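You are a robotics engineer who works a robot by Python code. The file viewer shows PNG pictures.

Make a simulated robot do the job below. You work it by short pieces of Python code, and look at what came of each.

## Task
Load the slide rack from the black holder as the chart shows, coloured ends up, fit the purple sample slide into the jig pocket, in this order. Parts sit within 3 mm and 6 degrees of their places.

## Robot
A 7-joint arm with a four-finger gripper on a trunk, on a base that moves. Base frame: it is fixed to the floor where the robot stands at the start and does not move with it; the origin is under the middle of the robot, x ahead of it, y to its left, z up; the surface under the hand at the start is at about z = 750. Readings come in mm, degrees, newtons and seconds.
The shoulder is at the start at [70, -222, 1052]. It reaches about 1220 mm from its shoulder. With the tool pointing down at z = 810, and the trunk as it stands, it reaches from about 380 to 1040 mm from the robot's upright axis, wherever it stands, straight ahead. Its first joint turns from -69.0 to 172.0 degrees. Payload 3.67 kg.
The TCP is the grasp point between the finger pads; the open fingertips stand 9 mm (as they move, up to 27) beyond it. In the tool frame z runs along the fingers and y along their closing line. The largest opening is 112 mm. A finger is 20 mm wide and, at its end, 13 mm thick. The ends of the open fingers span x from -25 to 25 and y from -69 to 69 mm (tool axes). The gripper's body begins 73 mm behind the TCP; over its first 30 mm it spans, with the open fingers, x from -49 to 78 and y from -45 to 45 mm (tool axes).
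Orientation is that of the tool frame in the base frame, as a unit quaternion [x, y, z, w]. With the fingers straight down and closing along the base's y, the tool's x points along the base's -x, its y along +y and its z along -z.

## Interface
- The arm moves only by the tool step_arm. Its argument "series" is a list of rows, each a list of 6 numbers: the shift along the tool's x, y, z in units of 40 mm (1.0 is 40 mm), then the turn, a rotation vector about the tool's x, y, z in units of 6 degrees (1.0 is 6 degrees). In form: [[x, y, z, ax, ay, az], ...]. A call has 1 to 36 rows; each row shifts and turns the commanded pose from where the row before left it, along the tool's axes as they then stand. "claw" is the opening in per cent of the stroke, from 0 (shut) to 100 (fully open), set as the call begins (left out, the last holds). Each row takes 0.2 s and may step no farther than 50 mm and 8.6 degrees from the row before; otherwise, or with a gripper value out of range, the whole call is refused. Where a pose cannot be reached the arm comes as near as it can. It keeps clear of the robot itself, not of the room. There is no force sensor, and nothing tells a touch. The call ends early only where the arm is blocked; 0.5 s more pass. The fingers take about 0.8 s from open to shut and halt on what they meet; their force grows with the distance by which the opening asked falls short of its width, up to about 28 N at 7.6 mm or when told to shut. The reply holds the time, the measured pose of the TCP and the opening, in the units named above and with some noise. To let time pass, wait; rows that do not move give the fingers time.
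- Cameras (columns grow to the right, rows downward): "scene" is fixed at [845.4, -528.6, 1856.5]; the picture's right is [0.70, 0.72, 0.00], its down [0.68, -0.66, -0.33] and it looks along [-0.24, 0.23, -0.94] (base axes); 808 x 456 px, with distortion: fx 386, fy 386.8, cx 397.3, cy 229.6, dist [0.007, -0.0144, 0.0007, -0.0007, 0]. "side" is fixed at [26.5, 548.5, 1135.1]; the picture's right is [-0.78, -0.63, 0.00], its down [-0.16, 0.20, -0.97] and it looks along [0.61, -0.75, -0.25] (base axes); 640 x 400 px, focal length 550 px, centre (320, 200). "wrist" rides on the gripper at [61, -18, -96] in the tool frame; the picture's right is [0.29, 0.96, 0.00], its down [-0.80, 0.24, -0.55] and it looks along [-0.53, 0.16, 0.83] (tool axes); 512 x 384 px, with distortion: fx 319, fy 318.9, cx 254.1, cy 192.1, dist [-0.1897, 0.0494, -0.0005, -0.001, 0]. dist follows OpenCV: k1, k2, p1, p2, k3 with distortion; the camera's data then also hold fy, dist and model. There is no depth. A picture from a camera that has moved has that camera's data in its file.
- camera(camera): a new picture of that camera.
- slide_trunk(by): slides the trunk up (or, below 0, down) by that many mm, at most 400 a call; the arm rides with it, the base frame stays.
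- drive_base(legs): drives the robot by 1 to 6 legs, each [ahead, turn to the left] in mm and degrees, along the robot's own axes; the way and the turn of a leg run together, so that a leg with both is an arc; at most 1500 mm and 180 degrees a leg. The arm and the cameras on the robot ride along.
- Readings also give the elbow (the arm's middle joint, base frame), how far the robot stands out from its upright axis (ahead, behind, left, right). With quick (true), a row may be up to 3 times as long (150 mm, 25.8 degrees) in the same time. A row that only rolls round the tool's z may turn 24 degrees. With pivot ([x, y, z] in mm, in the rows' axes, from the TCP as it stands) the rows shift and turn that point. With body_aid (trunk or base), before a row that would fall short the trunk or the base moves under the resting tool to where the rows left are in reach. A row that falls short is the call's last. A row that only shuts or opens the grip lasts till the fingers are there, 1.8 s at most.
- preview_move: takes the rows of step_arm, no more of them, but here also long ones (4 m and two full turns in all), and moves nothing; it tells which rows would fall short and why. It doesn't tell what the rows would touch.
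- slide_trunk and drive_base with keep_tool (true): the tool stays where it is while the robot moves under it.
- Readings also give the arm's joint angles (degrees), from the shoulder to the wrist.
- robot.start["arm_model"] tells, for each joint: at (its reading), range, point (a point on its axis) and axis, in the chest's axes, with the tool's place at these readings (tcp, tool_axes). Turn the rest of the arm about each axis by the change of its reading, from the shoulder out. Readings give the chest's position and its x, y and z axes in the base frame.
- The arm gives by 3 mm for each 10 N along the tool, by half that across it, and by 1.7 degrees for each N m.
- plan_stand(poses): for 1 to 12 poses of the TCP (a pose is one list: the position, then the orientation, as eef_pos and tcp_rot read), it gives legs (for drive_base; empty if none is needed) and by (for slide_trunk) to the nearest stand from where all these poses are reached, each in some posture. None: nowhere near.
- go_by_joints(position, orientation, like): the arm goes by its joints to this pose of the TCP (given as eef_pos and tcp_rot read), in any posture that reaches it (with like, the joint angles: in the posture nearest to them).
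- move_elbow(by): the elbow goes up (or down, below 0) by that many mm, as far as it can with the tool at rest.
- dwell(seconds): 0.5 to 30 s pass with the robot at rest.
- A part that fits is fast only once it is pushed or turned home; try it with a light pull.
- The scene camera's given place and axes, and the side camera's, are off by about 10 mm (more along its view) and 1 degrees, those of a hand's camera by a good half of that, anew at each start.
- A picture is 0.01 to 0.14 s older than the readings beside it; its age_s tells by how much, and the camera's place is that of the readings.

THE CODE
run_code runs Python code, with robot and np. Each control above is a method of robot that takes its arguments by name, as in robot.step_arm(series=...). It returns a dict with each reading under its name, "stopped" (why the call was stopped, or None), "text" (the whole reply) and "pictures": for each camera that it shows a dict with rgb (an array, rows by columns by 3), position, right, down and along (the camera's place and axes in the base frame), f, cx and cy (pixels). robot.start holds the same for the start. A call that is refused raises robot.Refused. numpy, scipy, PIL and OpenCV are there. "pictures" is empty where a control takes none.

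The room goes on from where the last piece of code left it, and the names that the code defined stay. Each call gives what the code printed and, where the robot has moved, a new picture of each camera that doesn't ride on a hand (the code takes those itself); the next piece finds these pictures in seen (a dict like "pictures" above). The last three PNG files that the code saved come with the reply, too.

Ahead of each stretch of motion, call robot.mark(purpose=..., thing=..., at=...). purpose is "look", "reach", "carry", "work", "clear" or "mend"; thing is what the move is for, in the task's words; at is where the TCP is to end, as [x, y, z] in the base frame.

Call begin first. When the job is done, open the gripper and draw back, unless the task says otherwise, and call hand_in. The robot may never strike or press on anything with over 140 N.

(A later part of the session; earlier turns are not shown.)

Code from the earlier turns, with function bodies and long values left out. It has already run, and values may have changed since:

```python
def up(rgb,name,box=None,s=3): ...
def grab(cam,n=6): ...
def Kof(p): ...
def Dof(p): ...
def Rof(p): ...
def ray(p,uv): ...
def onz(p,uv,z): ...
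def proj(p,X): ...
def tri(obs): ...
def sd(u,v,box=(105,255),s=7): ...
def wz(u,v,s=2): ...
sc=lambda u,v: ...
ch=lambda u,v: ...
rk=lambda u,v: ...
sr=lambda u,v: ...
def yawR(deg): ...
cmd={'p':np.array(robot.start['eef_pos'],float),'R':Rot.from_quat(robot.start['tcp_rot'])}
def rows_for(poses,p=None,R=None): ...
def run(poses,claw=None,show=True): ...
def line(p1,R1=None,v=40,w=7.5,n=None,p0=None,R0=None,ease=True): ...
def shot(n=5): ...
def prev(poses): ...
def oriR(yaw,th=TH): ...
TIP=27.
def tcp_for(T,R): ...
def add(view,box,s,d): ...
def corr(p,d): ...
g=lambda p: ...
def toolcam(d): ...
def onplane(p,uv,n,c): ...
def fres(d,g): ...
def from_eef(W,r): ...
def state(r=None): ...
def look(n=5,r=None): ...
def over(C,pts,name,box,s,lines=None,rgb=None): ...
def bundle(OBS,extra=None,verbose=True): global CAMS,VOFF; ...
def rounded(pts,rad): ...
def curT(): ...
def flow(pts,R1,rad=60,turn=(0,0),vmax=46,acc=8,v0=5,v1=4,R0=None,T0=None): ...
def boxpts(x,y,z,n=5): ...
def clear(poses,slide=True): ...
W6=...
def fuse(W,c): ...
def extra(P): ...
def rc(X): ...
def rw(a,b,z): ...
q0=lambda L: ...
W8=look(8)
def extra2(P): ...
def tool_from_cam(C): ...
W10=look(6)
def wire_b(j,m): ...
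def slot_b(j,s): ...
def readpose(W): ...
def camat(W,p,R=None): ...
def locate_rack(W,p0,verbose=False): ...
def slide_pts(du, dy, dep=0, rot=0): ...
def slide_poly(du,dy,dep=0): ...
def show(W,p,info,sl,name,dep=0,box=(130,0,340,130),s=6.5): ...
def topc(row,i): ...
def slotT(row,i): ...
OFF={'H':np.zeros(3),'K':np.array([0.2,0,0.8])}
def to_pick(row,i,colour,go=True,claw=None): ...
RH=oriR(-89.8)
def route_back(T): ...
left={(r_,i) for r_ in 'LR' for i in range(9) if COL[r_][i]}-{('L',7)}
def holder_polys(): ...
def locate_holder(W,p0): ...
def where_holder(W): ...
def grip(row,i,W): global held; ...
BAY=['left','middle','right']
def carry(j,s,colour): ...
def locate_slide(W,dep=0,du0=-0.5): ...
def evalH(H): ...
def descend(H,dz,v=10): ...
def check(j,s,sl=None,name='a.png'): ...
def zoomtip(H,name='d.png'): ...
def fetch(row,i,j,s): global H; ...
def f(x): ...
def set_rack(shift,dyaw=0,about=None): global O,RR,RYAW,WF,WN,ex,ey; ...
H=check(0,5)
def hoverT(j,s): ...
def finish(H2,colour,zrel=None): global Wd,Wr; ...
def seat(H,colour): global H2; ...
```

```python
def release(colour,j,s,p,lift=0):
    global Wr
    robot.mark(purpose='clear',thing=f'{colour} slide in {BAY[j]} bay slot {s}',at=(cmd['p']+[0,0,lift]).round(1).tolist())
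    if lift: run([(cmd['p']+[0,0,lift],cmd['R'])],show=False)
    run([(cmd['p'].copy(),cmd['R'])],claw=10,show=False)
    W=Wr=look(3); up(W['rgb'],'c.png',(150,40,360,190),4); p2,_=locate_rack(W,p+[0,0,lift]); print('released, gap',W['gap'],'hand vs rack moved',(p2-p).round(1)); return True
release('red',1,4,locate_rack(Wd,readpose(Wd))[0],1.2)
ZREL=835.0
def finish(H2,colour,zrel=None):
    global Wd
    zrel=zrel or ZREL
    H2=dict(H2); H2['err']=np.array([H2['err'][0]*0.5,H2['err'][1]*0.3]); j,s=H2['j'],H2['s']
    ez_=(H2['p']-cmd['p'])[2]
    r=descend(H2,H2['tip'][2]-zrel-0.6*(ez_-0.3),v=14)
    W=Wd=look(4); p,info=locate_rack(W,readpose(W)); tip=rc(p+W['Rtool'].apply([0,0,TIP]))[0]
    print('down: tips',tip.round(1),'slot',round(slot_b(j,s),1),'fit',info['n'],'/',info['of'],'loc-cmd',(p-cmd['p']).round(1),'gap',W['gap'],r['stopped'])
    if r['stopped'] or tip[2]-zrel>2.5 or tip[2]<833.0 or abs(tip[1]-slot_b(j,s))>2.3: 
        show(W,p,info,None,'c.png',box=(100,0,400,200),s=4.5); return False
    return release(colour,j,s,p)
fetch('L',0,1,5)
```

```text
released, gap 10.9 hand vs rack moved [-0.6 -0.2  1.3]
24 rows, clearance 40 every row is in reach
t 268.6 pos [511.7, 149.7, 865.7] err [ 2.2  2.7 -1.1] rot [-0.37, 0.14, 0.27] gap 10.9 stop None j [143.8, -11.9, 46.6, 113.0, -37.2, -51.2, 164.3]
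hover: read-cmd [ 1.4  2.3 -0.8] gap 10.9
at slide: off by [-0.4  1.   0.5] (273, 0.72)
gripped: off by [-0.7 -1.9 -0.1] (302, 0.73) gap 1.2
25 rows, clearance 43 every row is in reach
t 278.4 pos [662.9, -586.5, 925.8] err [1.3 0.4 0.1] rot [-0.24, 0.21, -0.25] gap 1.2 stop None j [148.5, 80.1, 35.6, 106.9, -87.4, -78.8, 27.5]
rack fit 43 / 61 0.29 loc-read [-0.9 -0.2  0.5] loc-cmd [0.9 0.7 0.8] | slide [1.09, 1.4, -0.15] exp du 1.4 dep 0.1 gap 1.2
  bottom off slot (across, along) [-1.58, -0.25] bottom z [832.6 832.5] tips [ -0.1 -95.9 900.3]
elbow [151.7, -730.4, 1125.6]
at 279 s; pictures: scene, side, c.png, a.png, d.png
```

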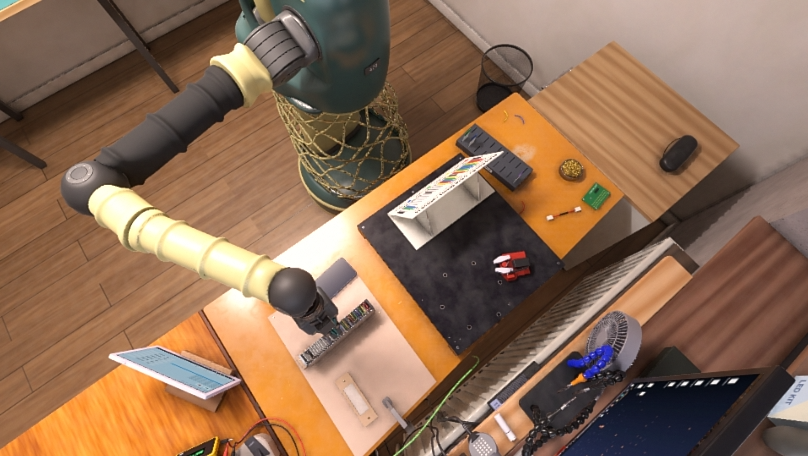

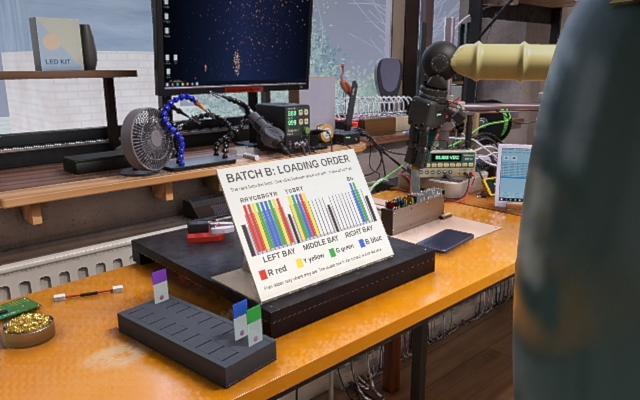

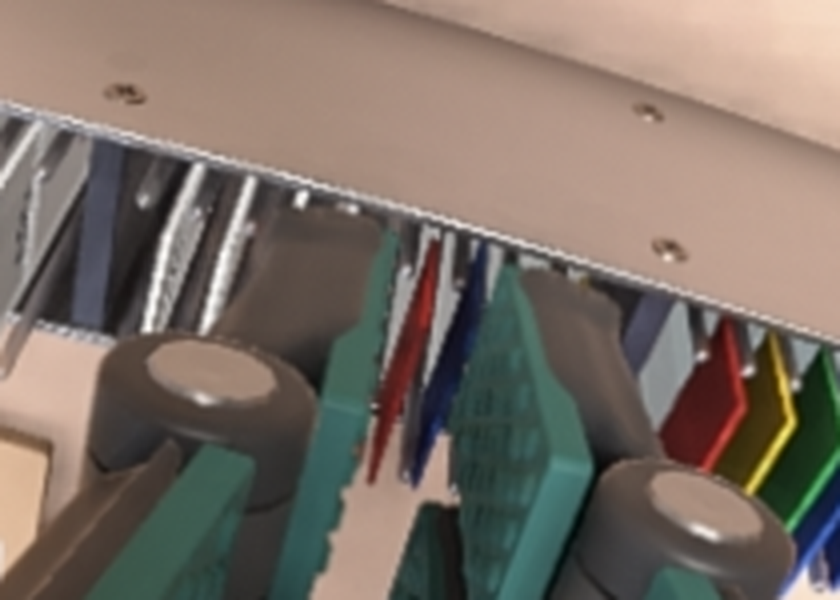

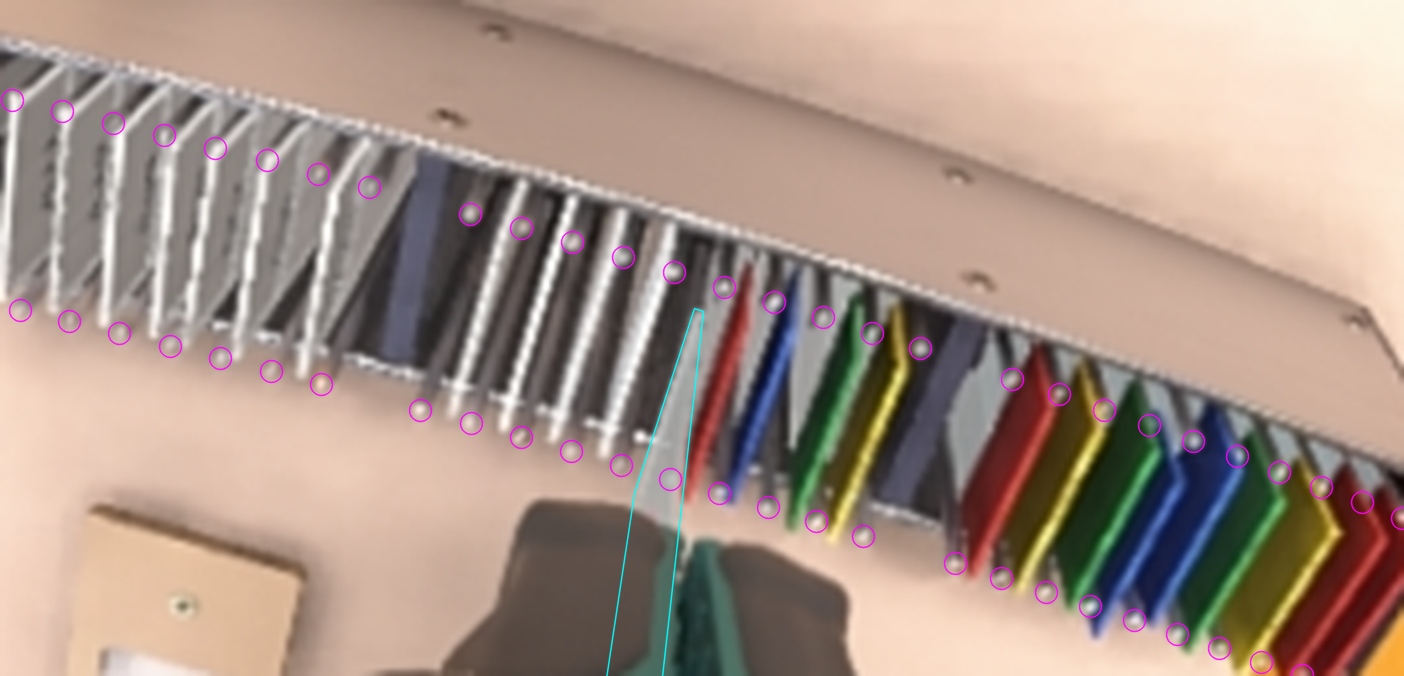

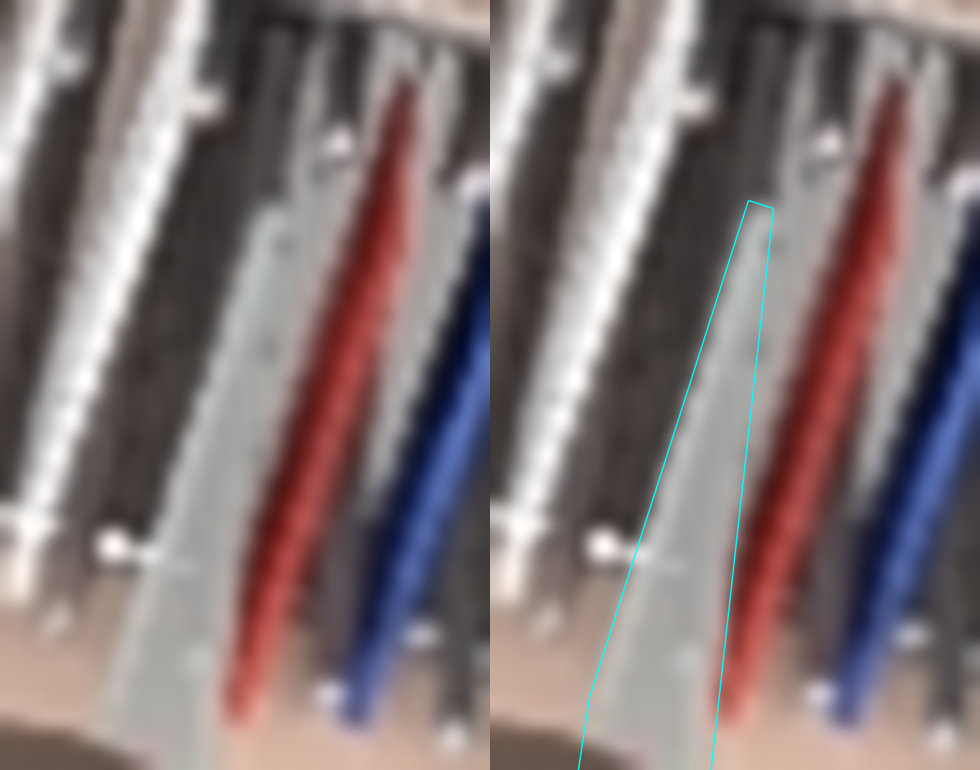

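```python
OFF['K']=np.array([0.4,0.6,0.6]); OFF['H']=np.array([1.0,0.8,-0.6])
def grip(row,i,W):
    global held
    T=slotT(row,i); goal=tcp_for(T,RH)
    p,inf=where_holder(W); e=p-cmd['p']
    if inf[1]<0.4 or np.abs(p-readpose(W)).max()>2.5: print('holder fit doubtful',inf,p-readpose(W)); return False
    a=goal-0.6*e-0.3*OFF['H']
    ps=line(a,RH,v=9); 
    ps[0]=(np.r_[a[:2]*0.7+cmd['p'][:2]*0.3,ps[0][0][2]],RH)
    for k in range(1,len(ps)): ps[k]=(np.r_[a[:2],ps[k][0][2]],RH)
    run(ps,show=False)
    W=look(3); p,inf=where_holder(W); d=goal-p; print('at slide: off by',(-d).round(1),inf)
    if np.abs(d).max()>3.0: return False
    d=0.6*d*(np.abs(d)>[0.8,1.3,1.1])
    r=run([(cmd['p']+d,RH)]*(2 if d.any() else 1),claw=0,show=False)
    left.discard((row,i))
    W=look(3); p,inf=where_holder(W); d=p-goal; print('gripped: off by',d.round(1),inf,'gap',W['gap'])
    held=dict(dep=float(d[2]+0.2),du=float(-d[1]),W=W)
    return 0.4<W['gap']<2.5
H['err']=H['err']*[0.9,0.7]
if seat(H,'yellow'): fetch('R',1,2,8)
```

```text
rack fit 36 / 53 0.36 loc-read [-0.7  0.   0.9] loc-cmd [0.2 0.8 0.5] | slide [1.0, 0.9, -0.25] exp du 1.4 dep 0.1 gap 1.2
  bottom off slot (across, along) [-0.86, -0.01] bottom z [809.  808.9] tips [  0.7 -95.5 876.7]
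down: tips [  1.9 -95.6 836. ] slot -95.9 fit 26 / 46 loc-cmd [1.  0.7 1.4] gap 1.2 None
released, gap 10.9 hand vs rack moved [-0.4 -0.   0.1]
23 rows, clearance 41 every row is in reach
t 288.6 pos [537.6, 104.0, 865.4] err [ 2.2  2.5 -1.4] rot [-0.3, 0.35, 0.0] gap 10.9 stop None j [143.9, -8.8, 42.4, 114.5, -38.3, -49.9, 160.7]
hover: read-cmd [ 2.1  2.4 -0.9] gap 10.9
at slide: off by [ 1.2  0.2 -0.1] (399, 0.73)
gripped: off by [-0.2 -0.4 -0.4] (418, 0.71) gap 1.1
26 rows, clearance 45 every row is in reach
t 298.8 pos [655.5, -674.0, 929.7] err [0.8 1.9 4.1] rot [-0.37, 0.22, -0.15] gap 1.1 stop None j [145.4, 85.4, 41.8, 100.6, -89.8, -83.3, 18.2]
rack fit 46 / 60 0.37 loc-read [-0.2 -0.1 -0.4] loc-cmd [-0.5  3.1  2.4] | slide [1.01, 0.3, -0.2] exp du -0.1 dep -0.2 gap 1.1
  bottom off slot (across, along) [-2.5, 1.82] bottom z [834.3 834.1] tips [  -1.9 -182.9  901.7]
elbow [130.8, -736.9, 1090.5]
at 299 s; pictures: scene, side, c.png, a.png, d.png
```

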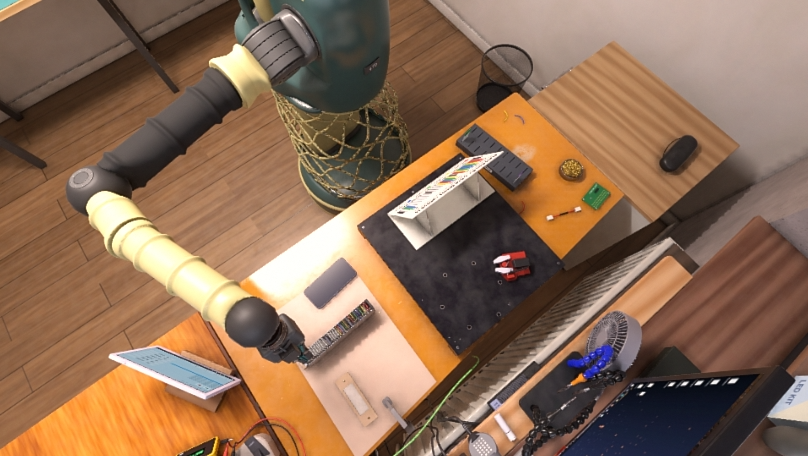

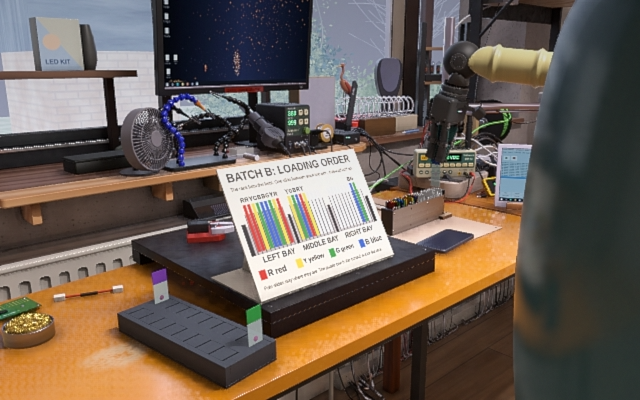

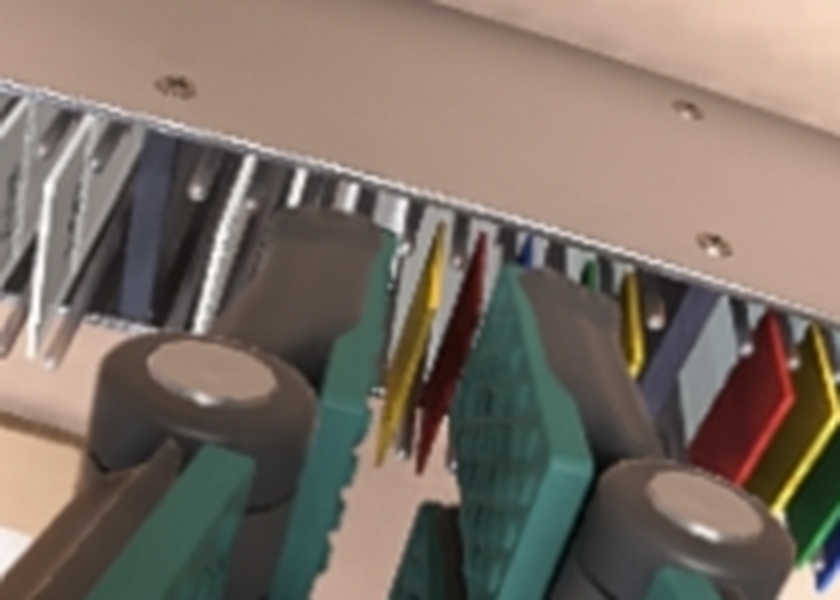

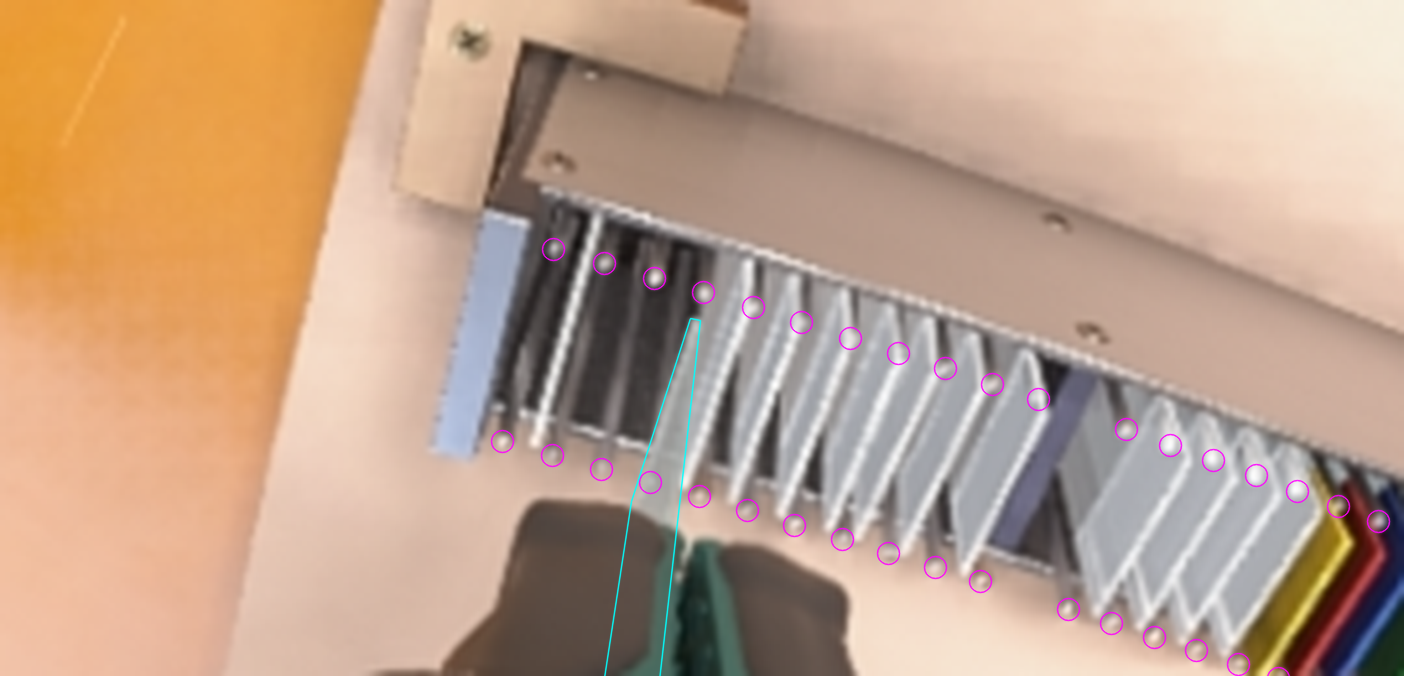

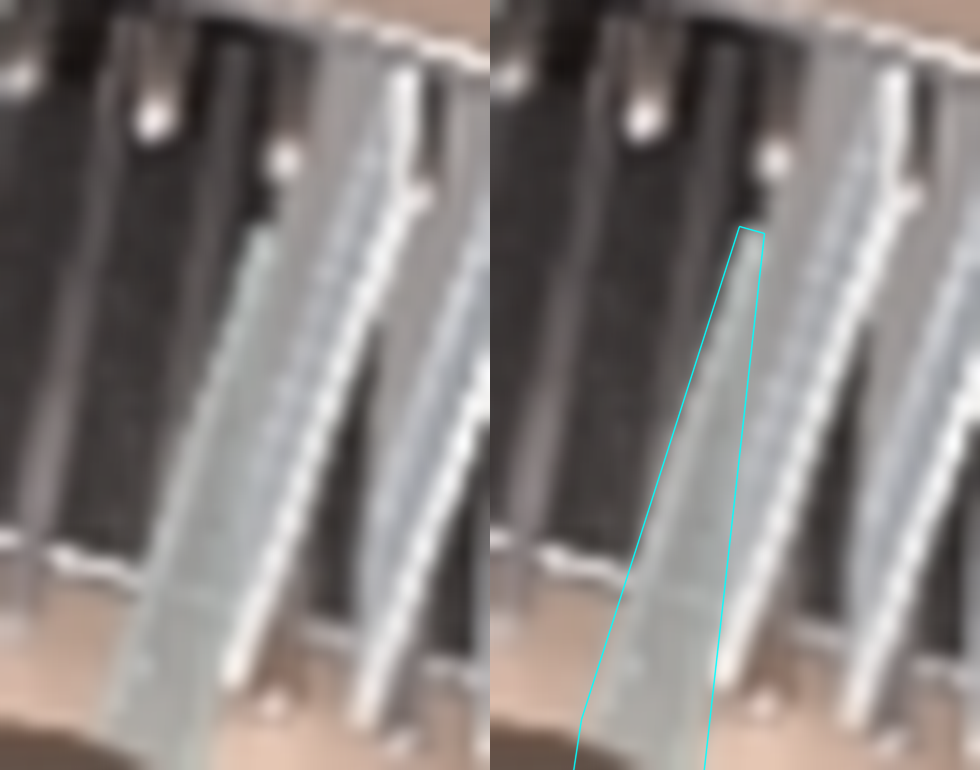

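```python
C=camat(H['W'],H['p'])
for z in (822,826,830): 
    q=rc(onz(C,[sd(u,v,(130,0),5.2) for u,v in [(485,210),(432,452),(530,221),(473,458)]],z)); print(z,q[:,:2].round(1).tolist())
r=descend(H,3.5,v=4); H=check(2,8,H['sl']); zoomtip(H)
```

```text
822 [[-16.4, -209.6], [17.0, -209.5], [-16.6, -204.2], [16.2, -204.2]]
826 [[-18.0, -209.3], [14.6, -209.2], [-18.2, -204.1], [13.9, -204.0]]
830 [[-19.7, -209.1], [12.3, -208.9], [-19.8, -203.9], [11.6, -203.9]]
rack fit 44 / 60 0.32 loc-read [-1.2  0.1 -0.5] loc-cmd [0.  1.6 2.1] | slide [1.14, 0.3, -0.25] exp du -0.1 dep -0.2 gap 1.1
  bottom off slot (across, along) [0.73, -1.38] bottom z [830.5 830.4] tips [   1.2 -186.1  898. ]
at 301 s; pictures: scene, side, a.png, d.png
```

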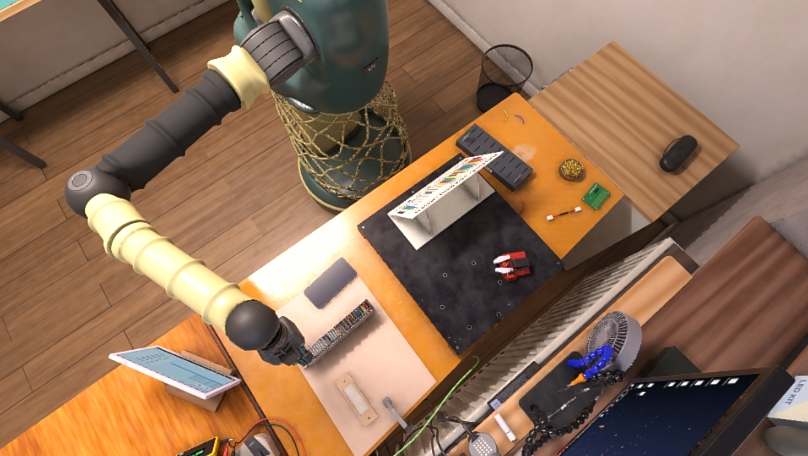

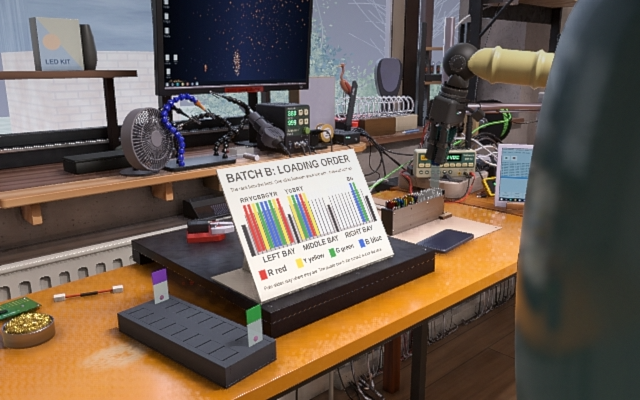

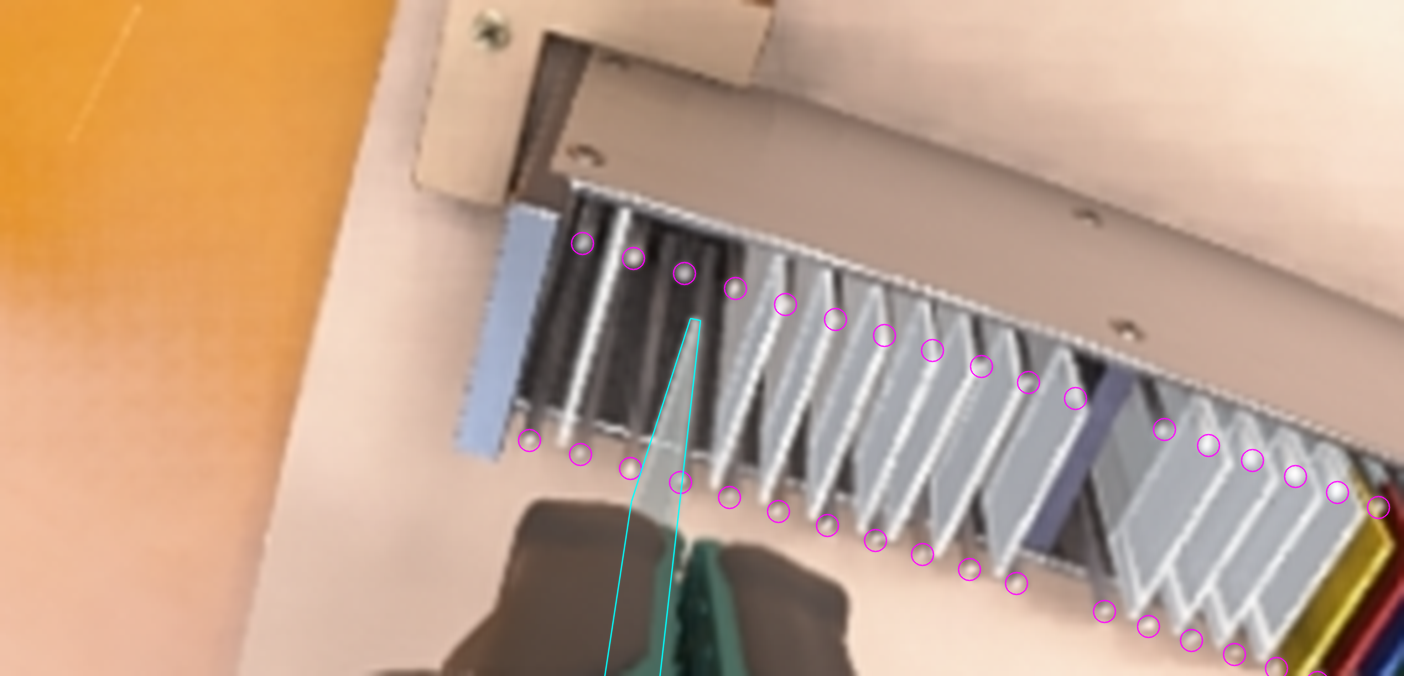

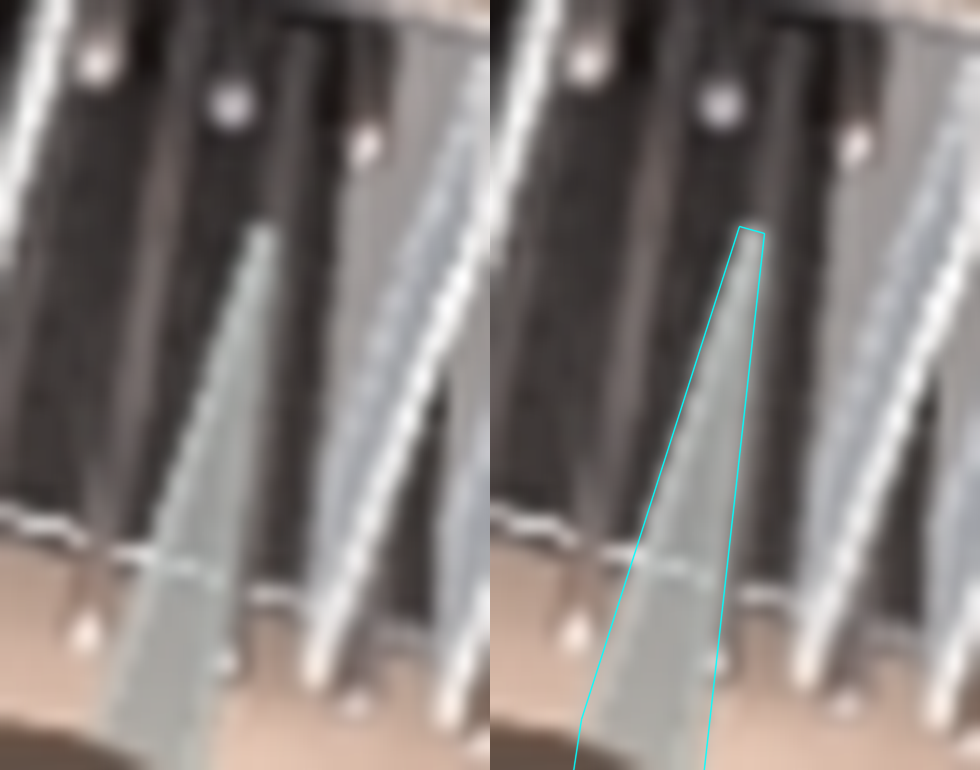

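```python
OFF['K']=np.array([-0.6,2.2,2.0]); OFF['H']=np.array([1.6,1.5,-0.7])
def finish(H2,colour,zrel=None):
    global Wd
    zrel=zrel or ZREL
    H2=dict(H2); H2['err']=np.array([H2['err'][0]*0.5,H2['err'][1]*0.3]); j,s=H2['j'],H2['s']
    ez_=(H2['p']-cmd['p'])[2]
    r=descend(H2,H2['tip'][2]-zrel-0.6*(ez_-1.5),v=14)
    W=Wd=look(4); p,info=locate_rack(W,readpose(W)); tip=rc(p+W['Rtool'].apply([0,0,TIP]))[0]
    print('down: tips',tip.round(1),'slot',round(slot_b(j,s),1),'fit',info['n'],'/',info['of'],'loc-cmd',(p-cmd['p']).round(1),'gap',W['gap'],r['stopped'])
    if r['stopped'] or tip[2]-zrel>2.5 or tip[2]<833.0 or abs(tip[1]-slot_b(j,s))>2.3: 
        show(W,p,info,None,'c.png',box=(100,0,400,200),s=4.5); return False
    return release(colour,j,s,p)
H['err']=H['err']*[0.55,0.55]
if seat(H,'blue'): fetch('R',0,2,9)
```

```text
rack fit 28 / 51 0.38 loc-read [-0.4 -0.4  0.6] loc-cmd [-0.1  1.4  1.6] | slide [1.14, 0.3, -0.2] exp du -0.1 dep -0.2 gap 1.1
  bottom off slot (across, along) [0.49, -0.76] bottom z [809.  808.9] tips [   0.9 -185.5  876.5]
down: tips [   0.  -185.8  833.7] slot -185.1 fit 22 / 36 loc-cmd [-0.7  0.8  0.3] gap 1.1 None
released, gap 10.7 hand vs rack moved [-0.   0.5 -0.3]
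25 rows, clearance 44 every row is in reach
t 311.5 pos [510.7, 100.9, 867.8] err [1.8 0.3 0.9] rot [-0.13, 0.2, 0.1] gap 10.7 stop None j [140.7, -4.2, 47.7, 117.8, -46.4, -53.2, 169.7]
hover: read-cmd [1.3 0.8 1. ] gap 10.7
at slide: off by [ 1.  -0.1 -0.3] (396, 0.72)
gripped: off by [-0.3 -0.5 -0.7] (417, 0.73) gap 1.2
26 rows, clearance 47 every row is in reach
t 321.2 pos [656.3, -681.7, 928.4] err [1.1 2.2 4.2] rot [-0.16, 0.21, -0.01] gap 1.2 stop None j [147.2, 85.4, 39.5, 99.7, -89.6, -82.7, 17.0]
rack fit 46 / 61 0.4 loc-read [-0.3 -0.9 -0.2] loc-cmd [-0.2  2.3  0.8] | slide [1.16, 0.3, -0.2] exp du 0.0 dep -0.5 gap 1.2
  bottom off slot (across, along) [-0.89, -0.26] bottom z [831.6 831.5] tips [  -0.4 -191.5  898.8]
elbow [129.6, -739.4, 1091.4]
at 322 s; pictures: scene, side, c.png, a.png, d.png
```

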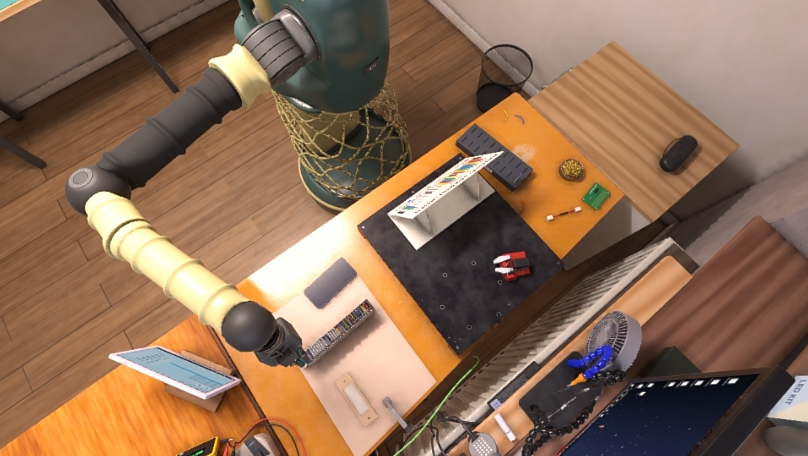

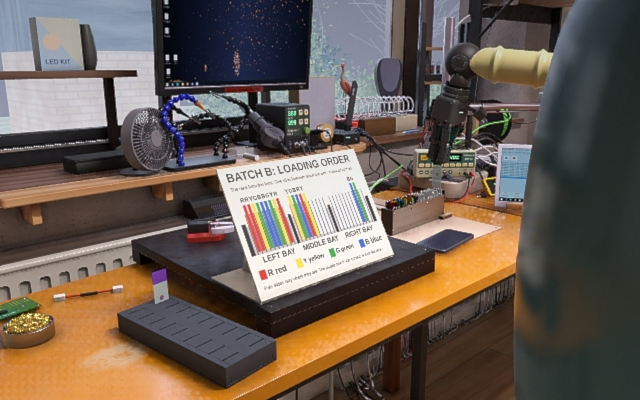

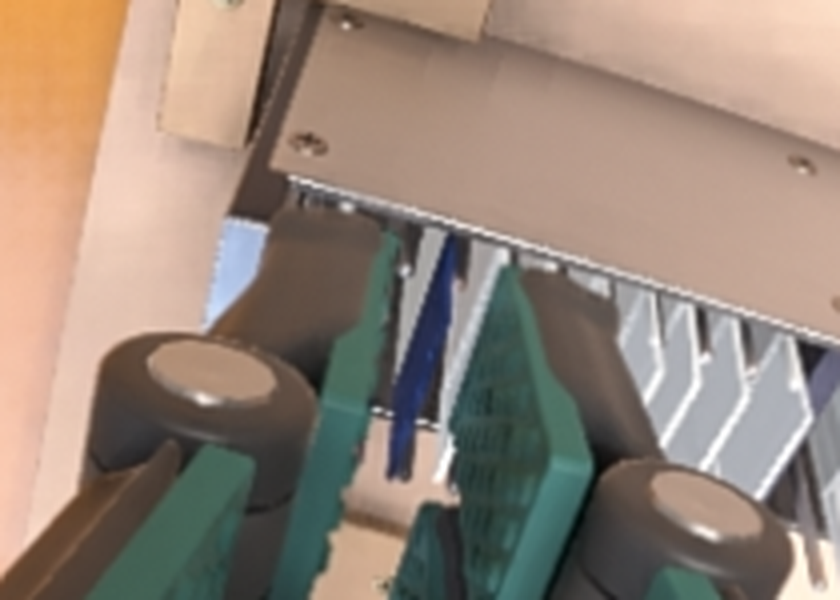

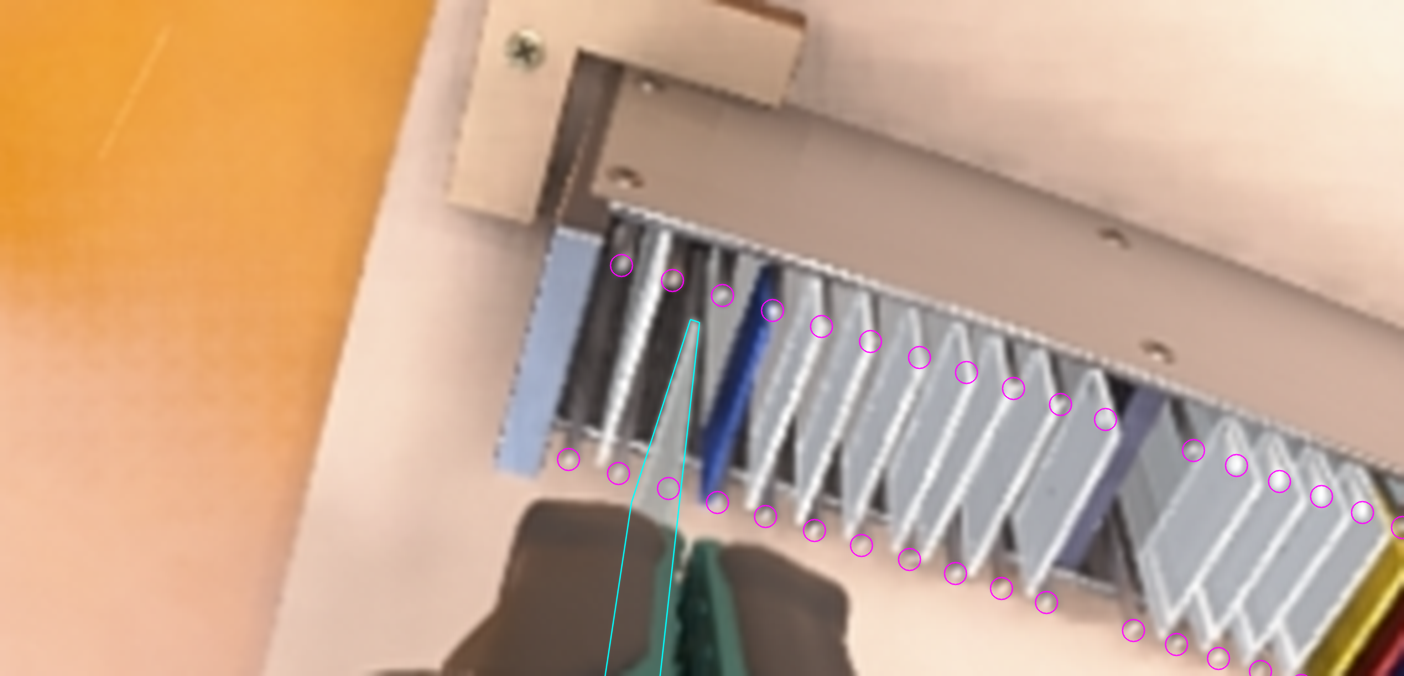

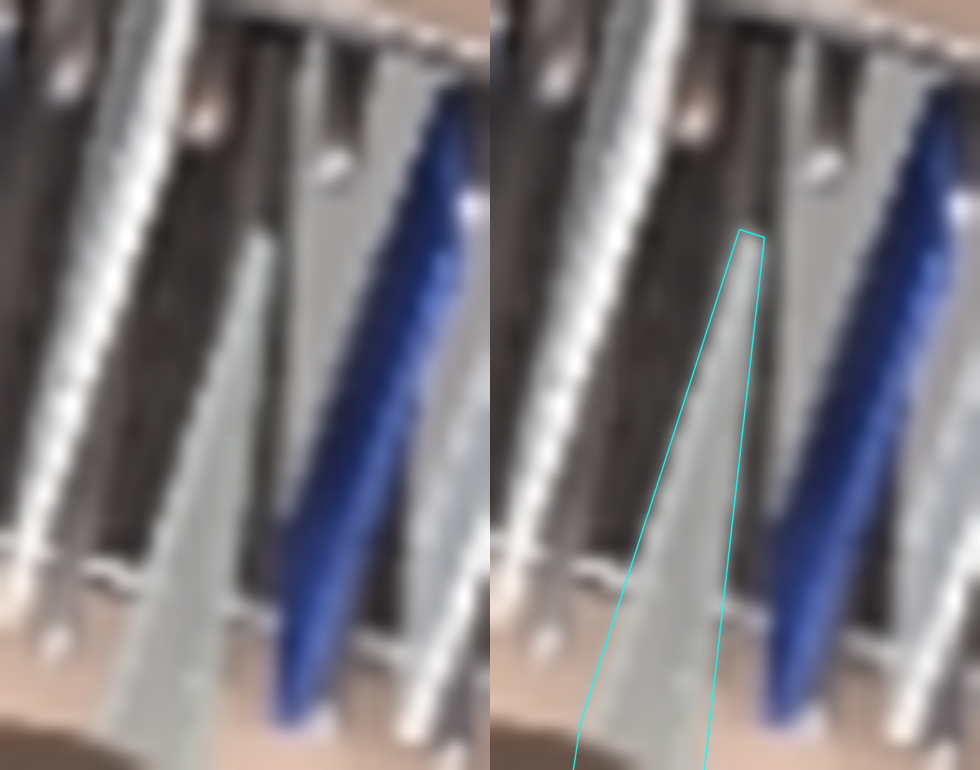

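```python
Hlast=H; H['err']=H['err']*[0.8,1]+[0,-0.45]
ZREL=835.6
ok=seat(H,'green'); print(ok)
```

```text
rack fit 27 / 50 0.29 loc-read [-0.5  0.3  0.3] loc-cmd [-0.1  2.1  1.5] | slide [1.11, 0.3, -0.25] exp du 0.0 dep -0.5 gap 1.2
  bottom off slot (across, along) [-0.04, 0.3] bottom z [810.6 810.5] tips [   0.5 -190.9  877.7]
down: tips [   0.2 -190.1  835.8] slot -191.5 fit 23 / 36 loc-cmd [-0.4  2.9  1.7] gap 1.2 None
released, gap 10.9 hand vs rack moved [ 0.3 -1.4 -1. ]
True
at 327 s; pictures: scene, side, a.png, c.png
```

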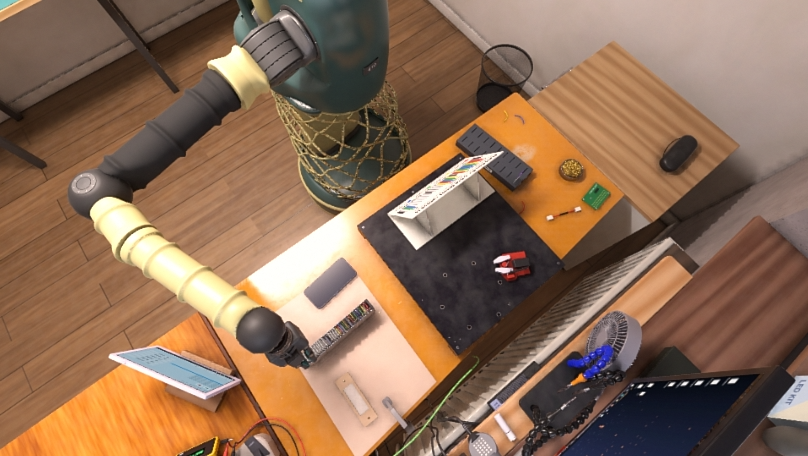

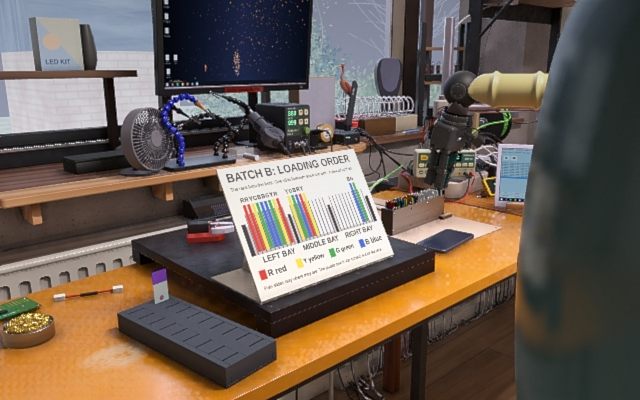

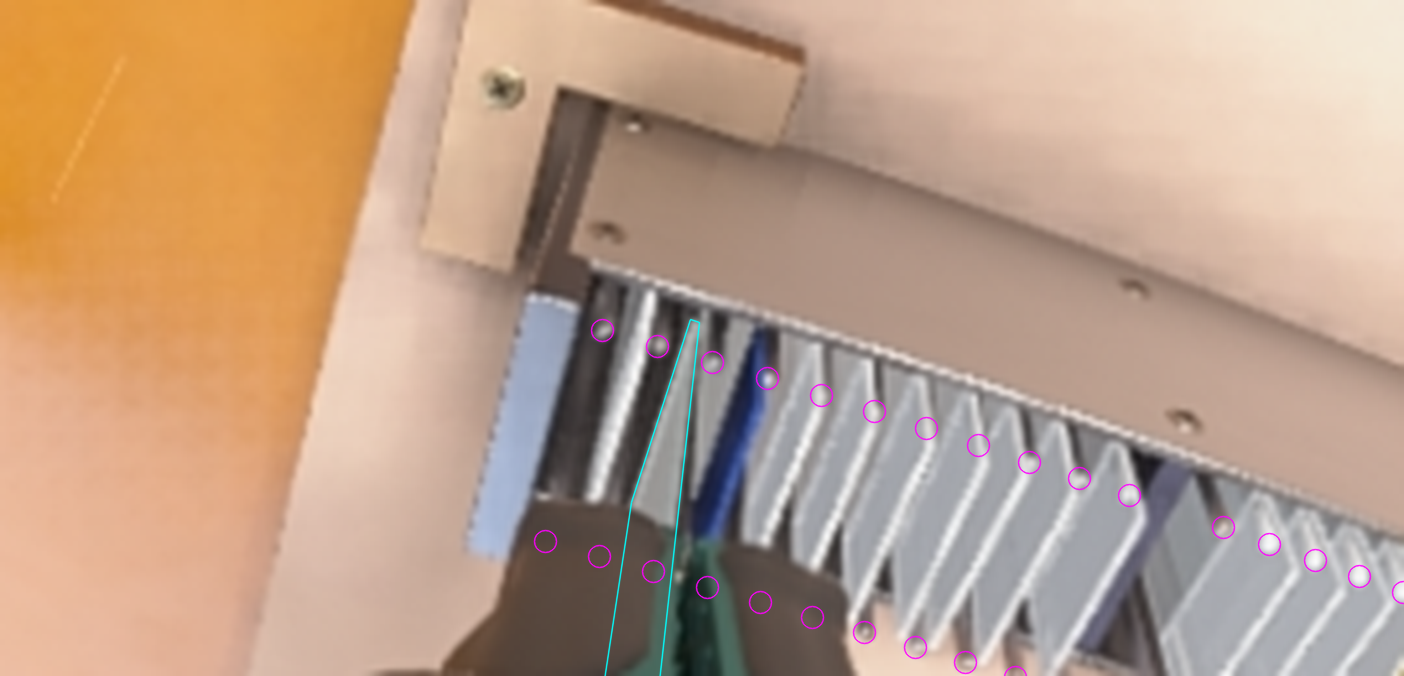

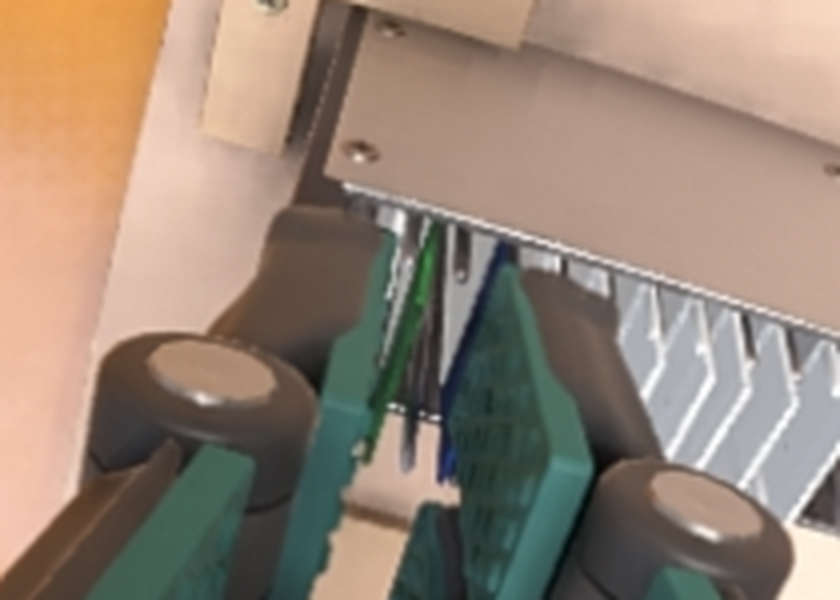

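```python
up(W10['rgb'],'a.png',(5,108,85,233),10)
up(W8['rgb'],'b.png',(45,70,115,185),11)
up(W6['rgb'],'c.png',(50,32,105,142),11)
```

```text
at 327 s; pictures: a.png, b.png, c.png
```

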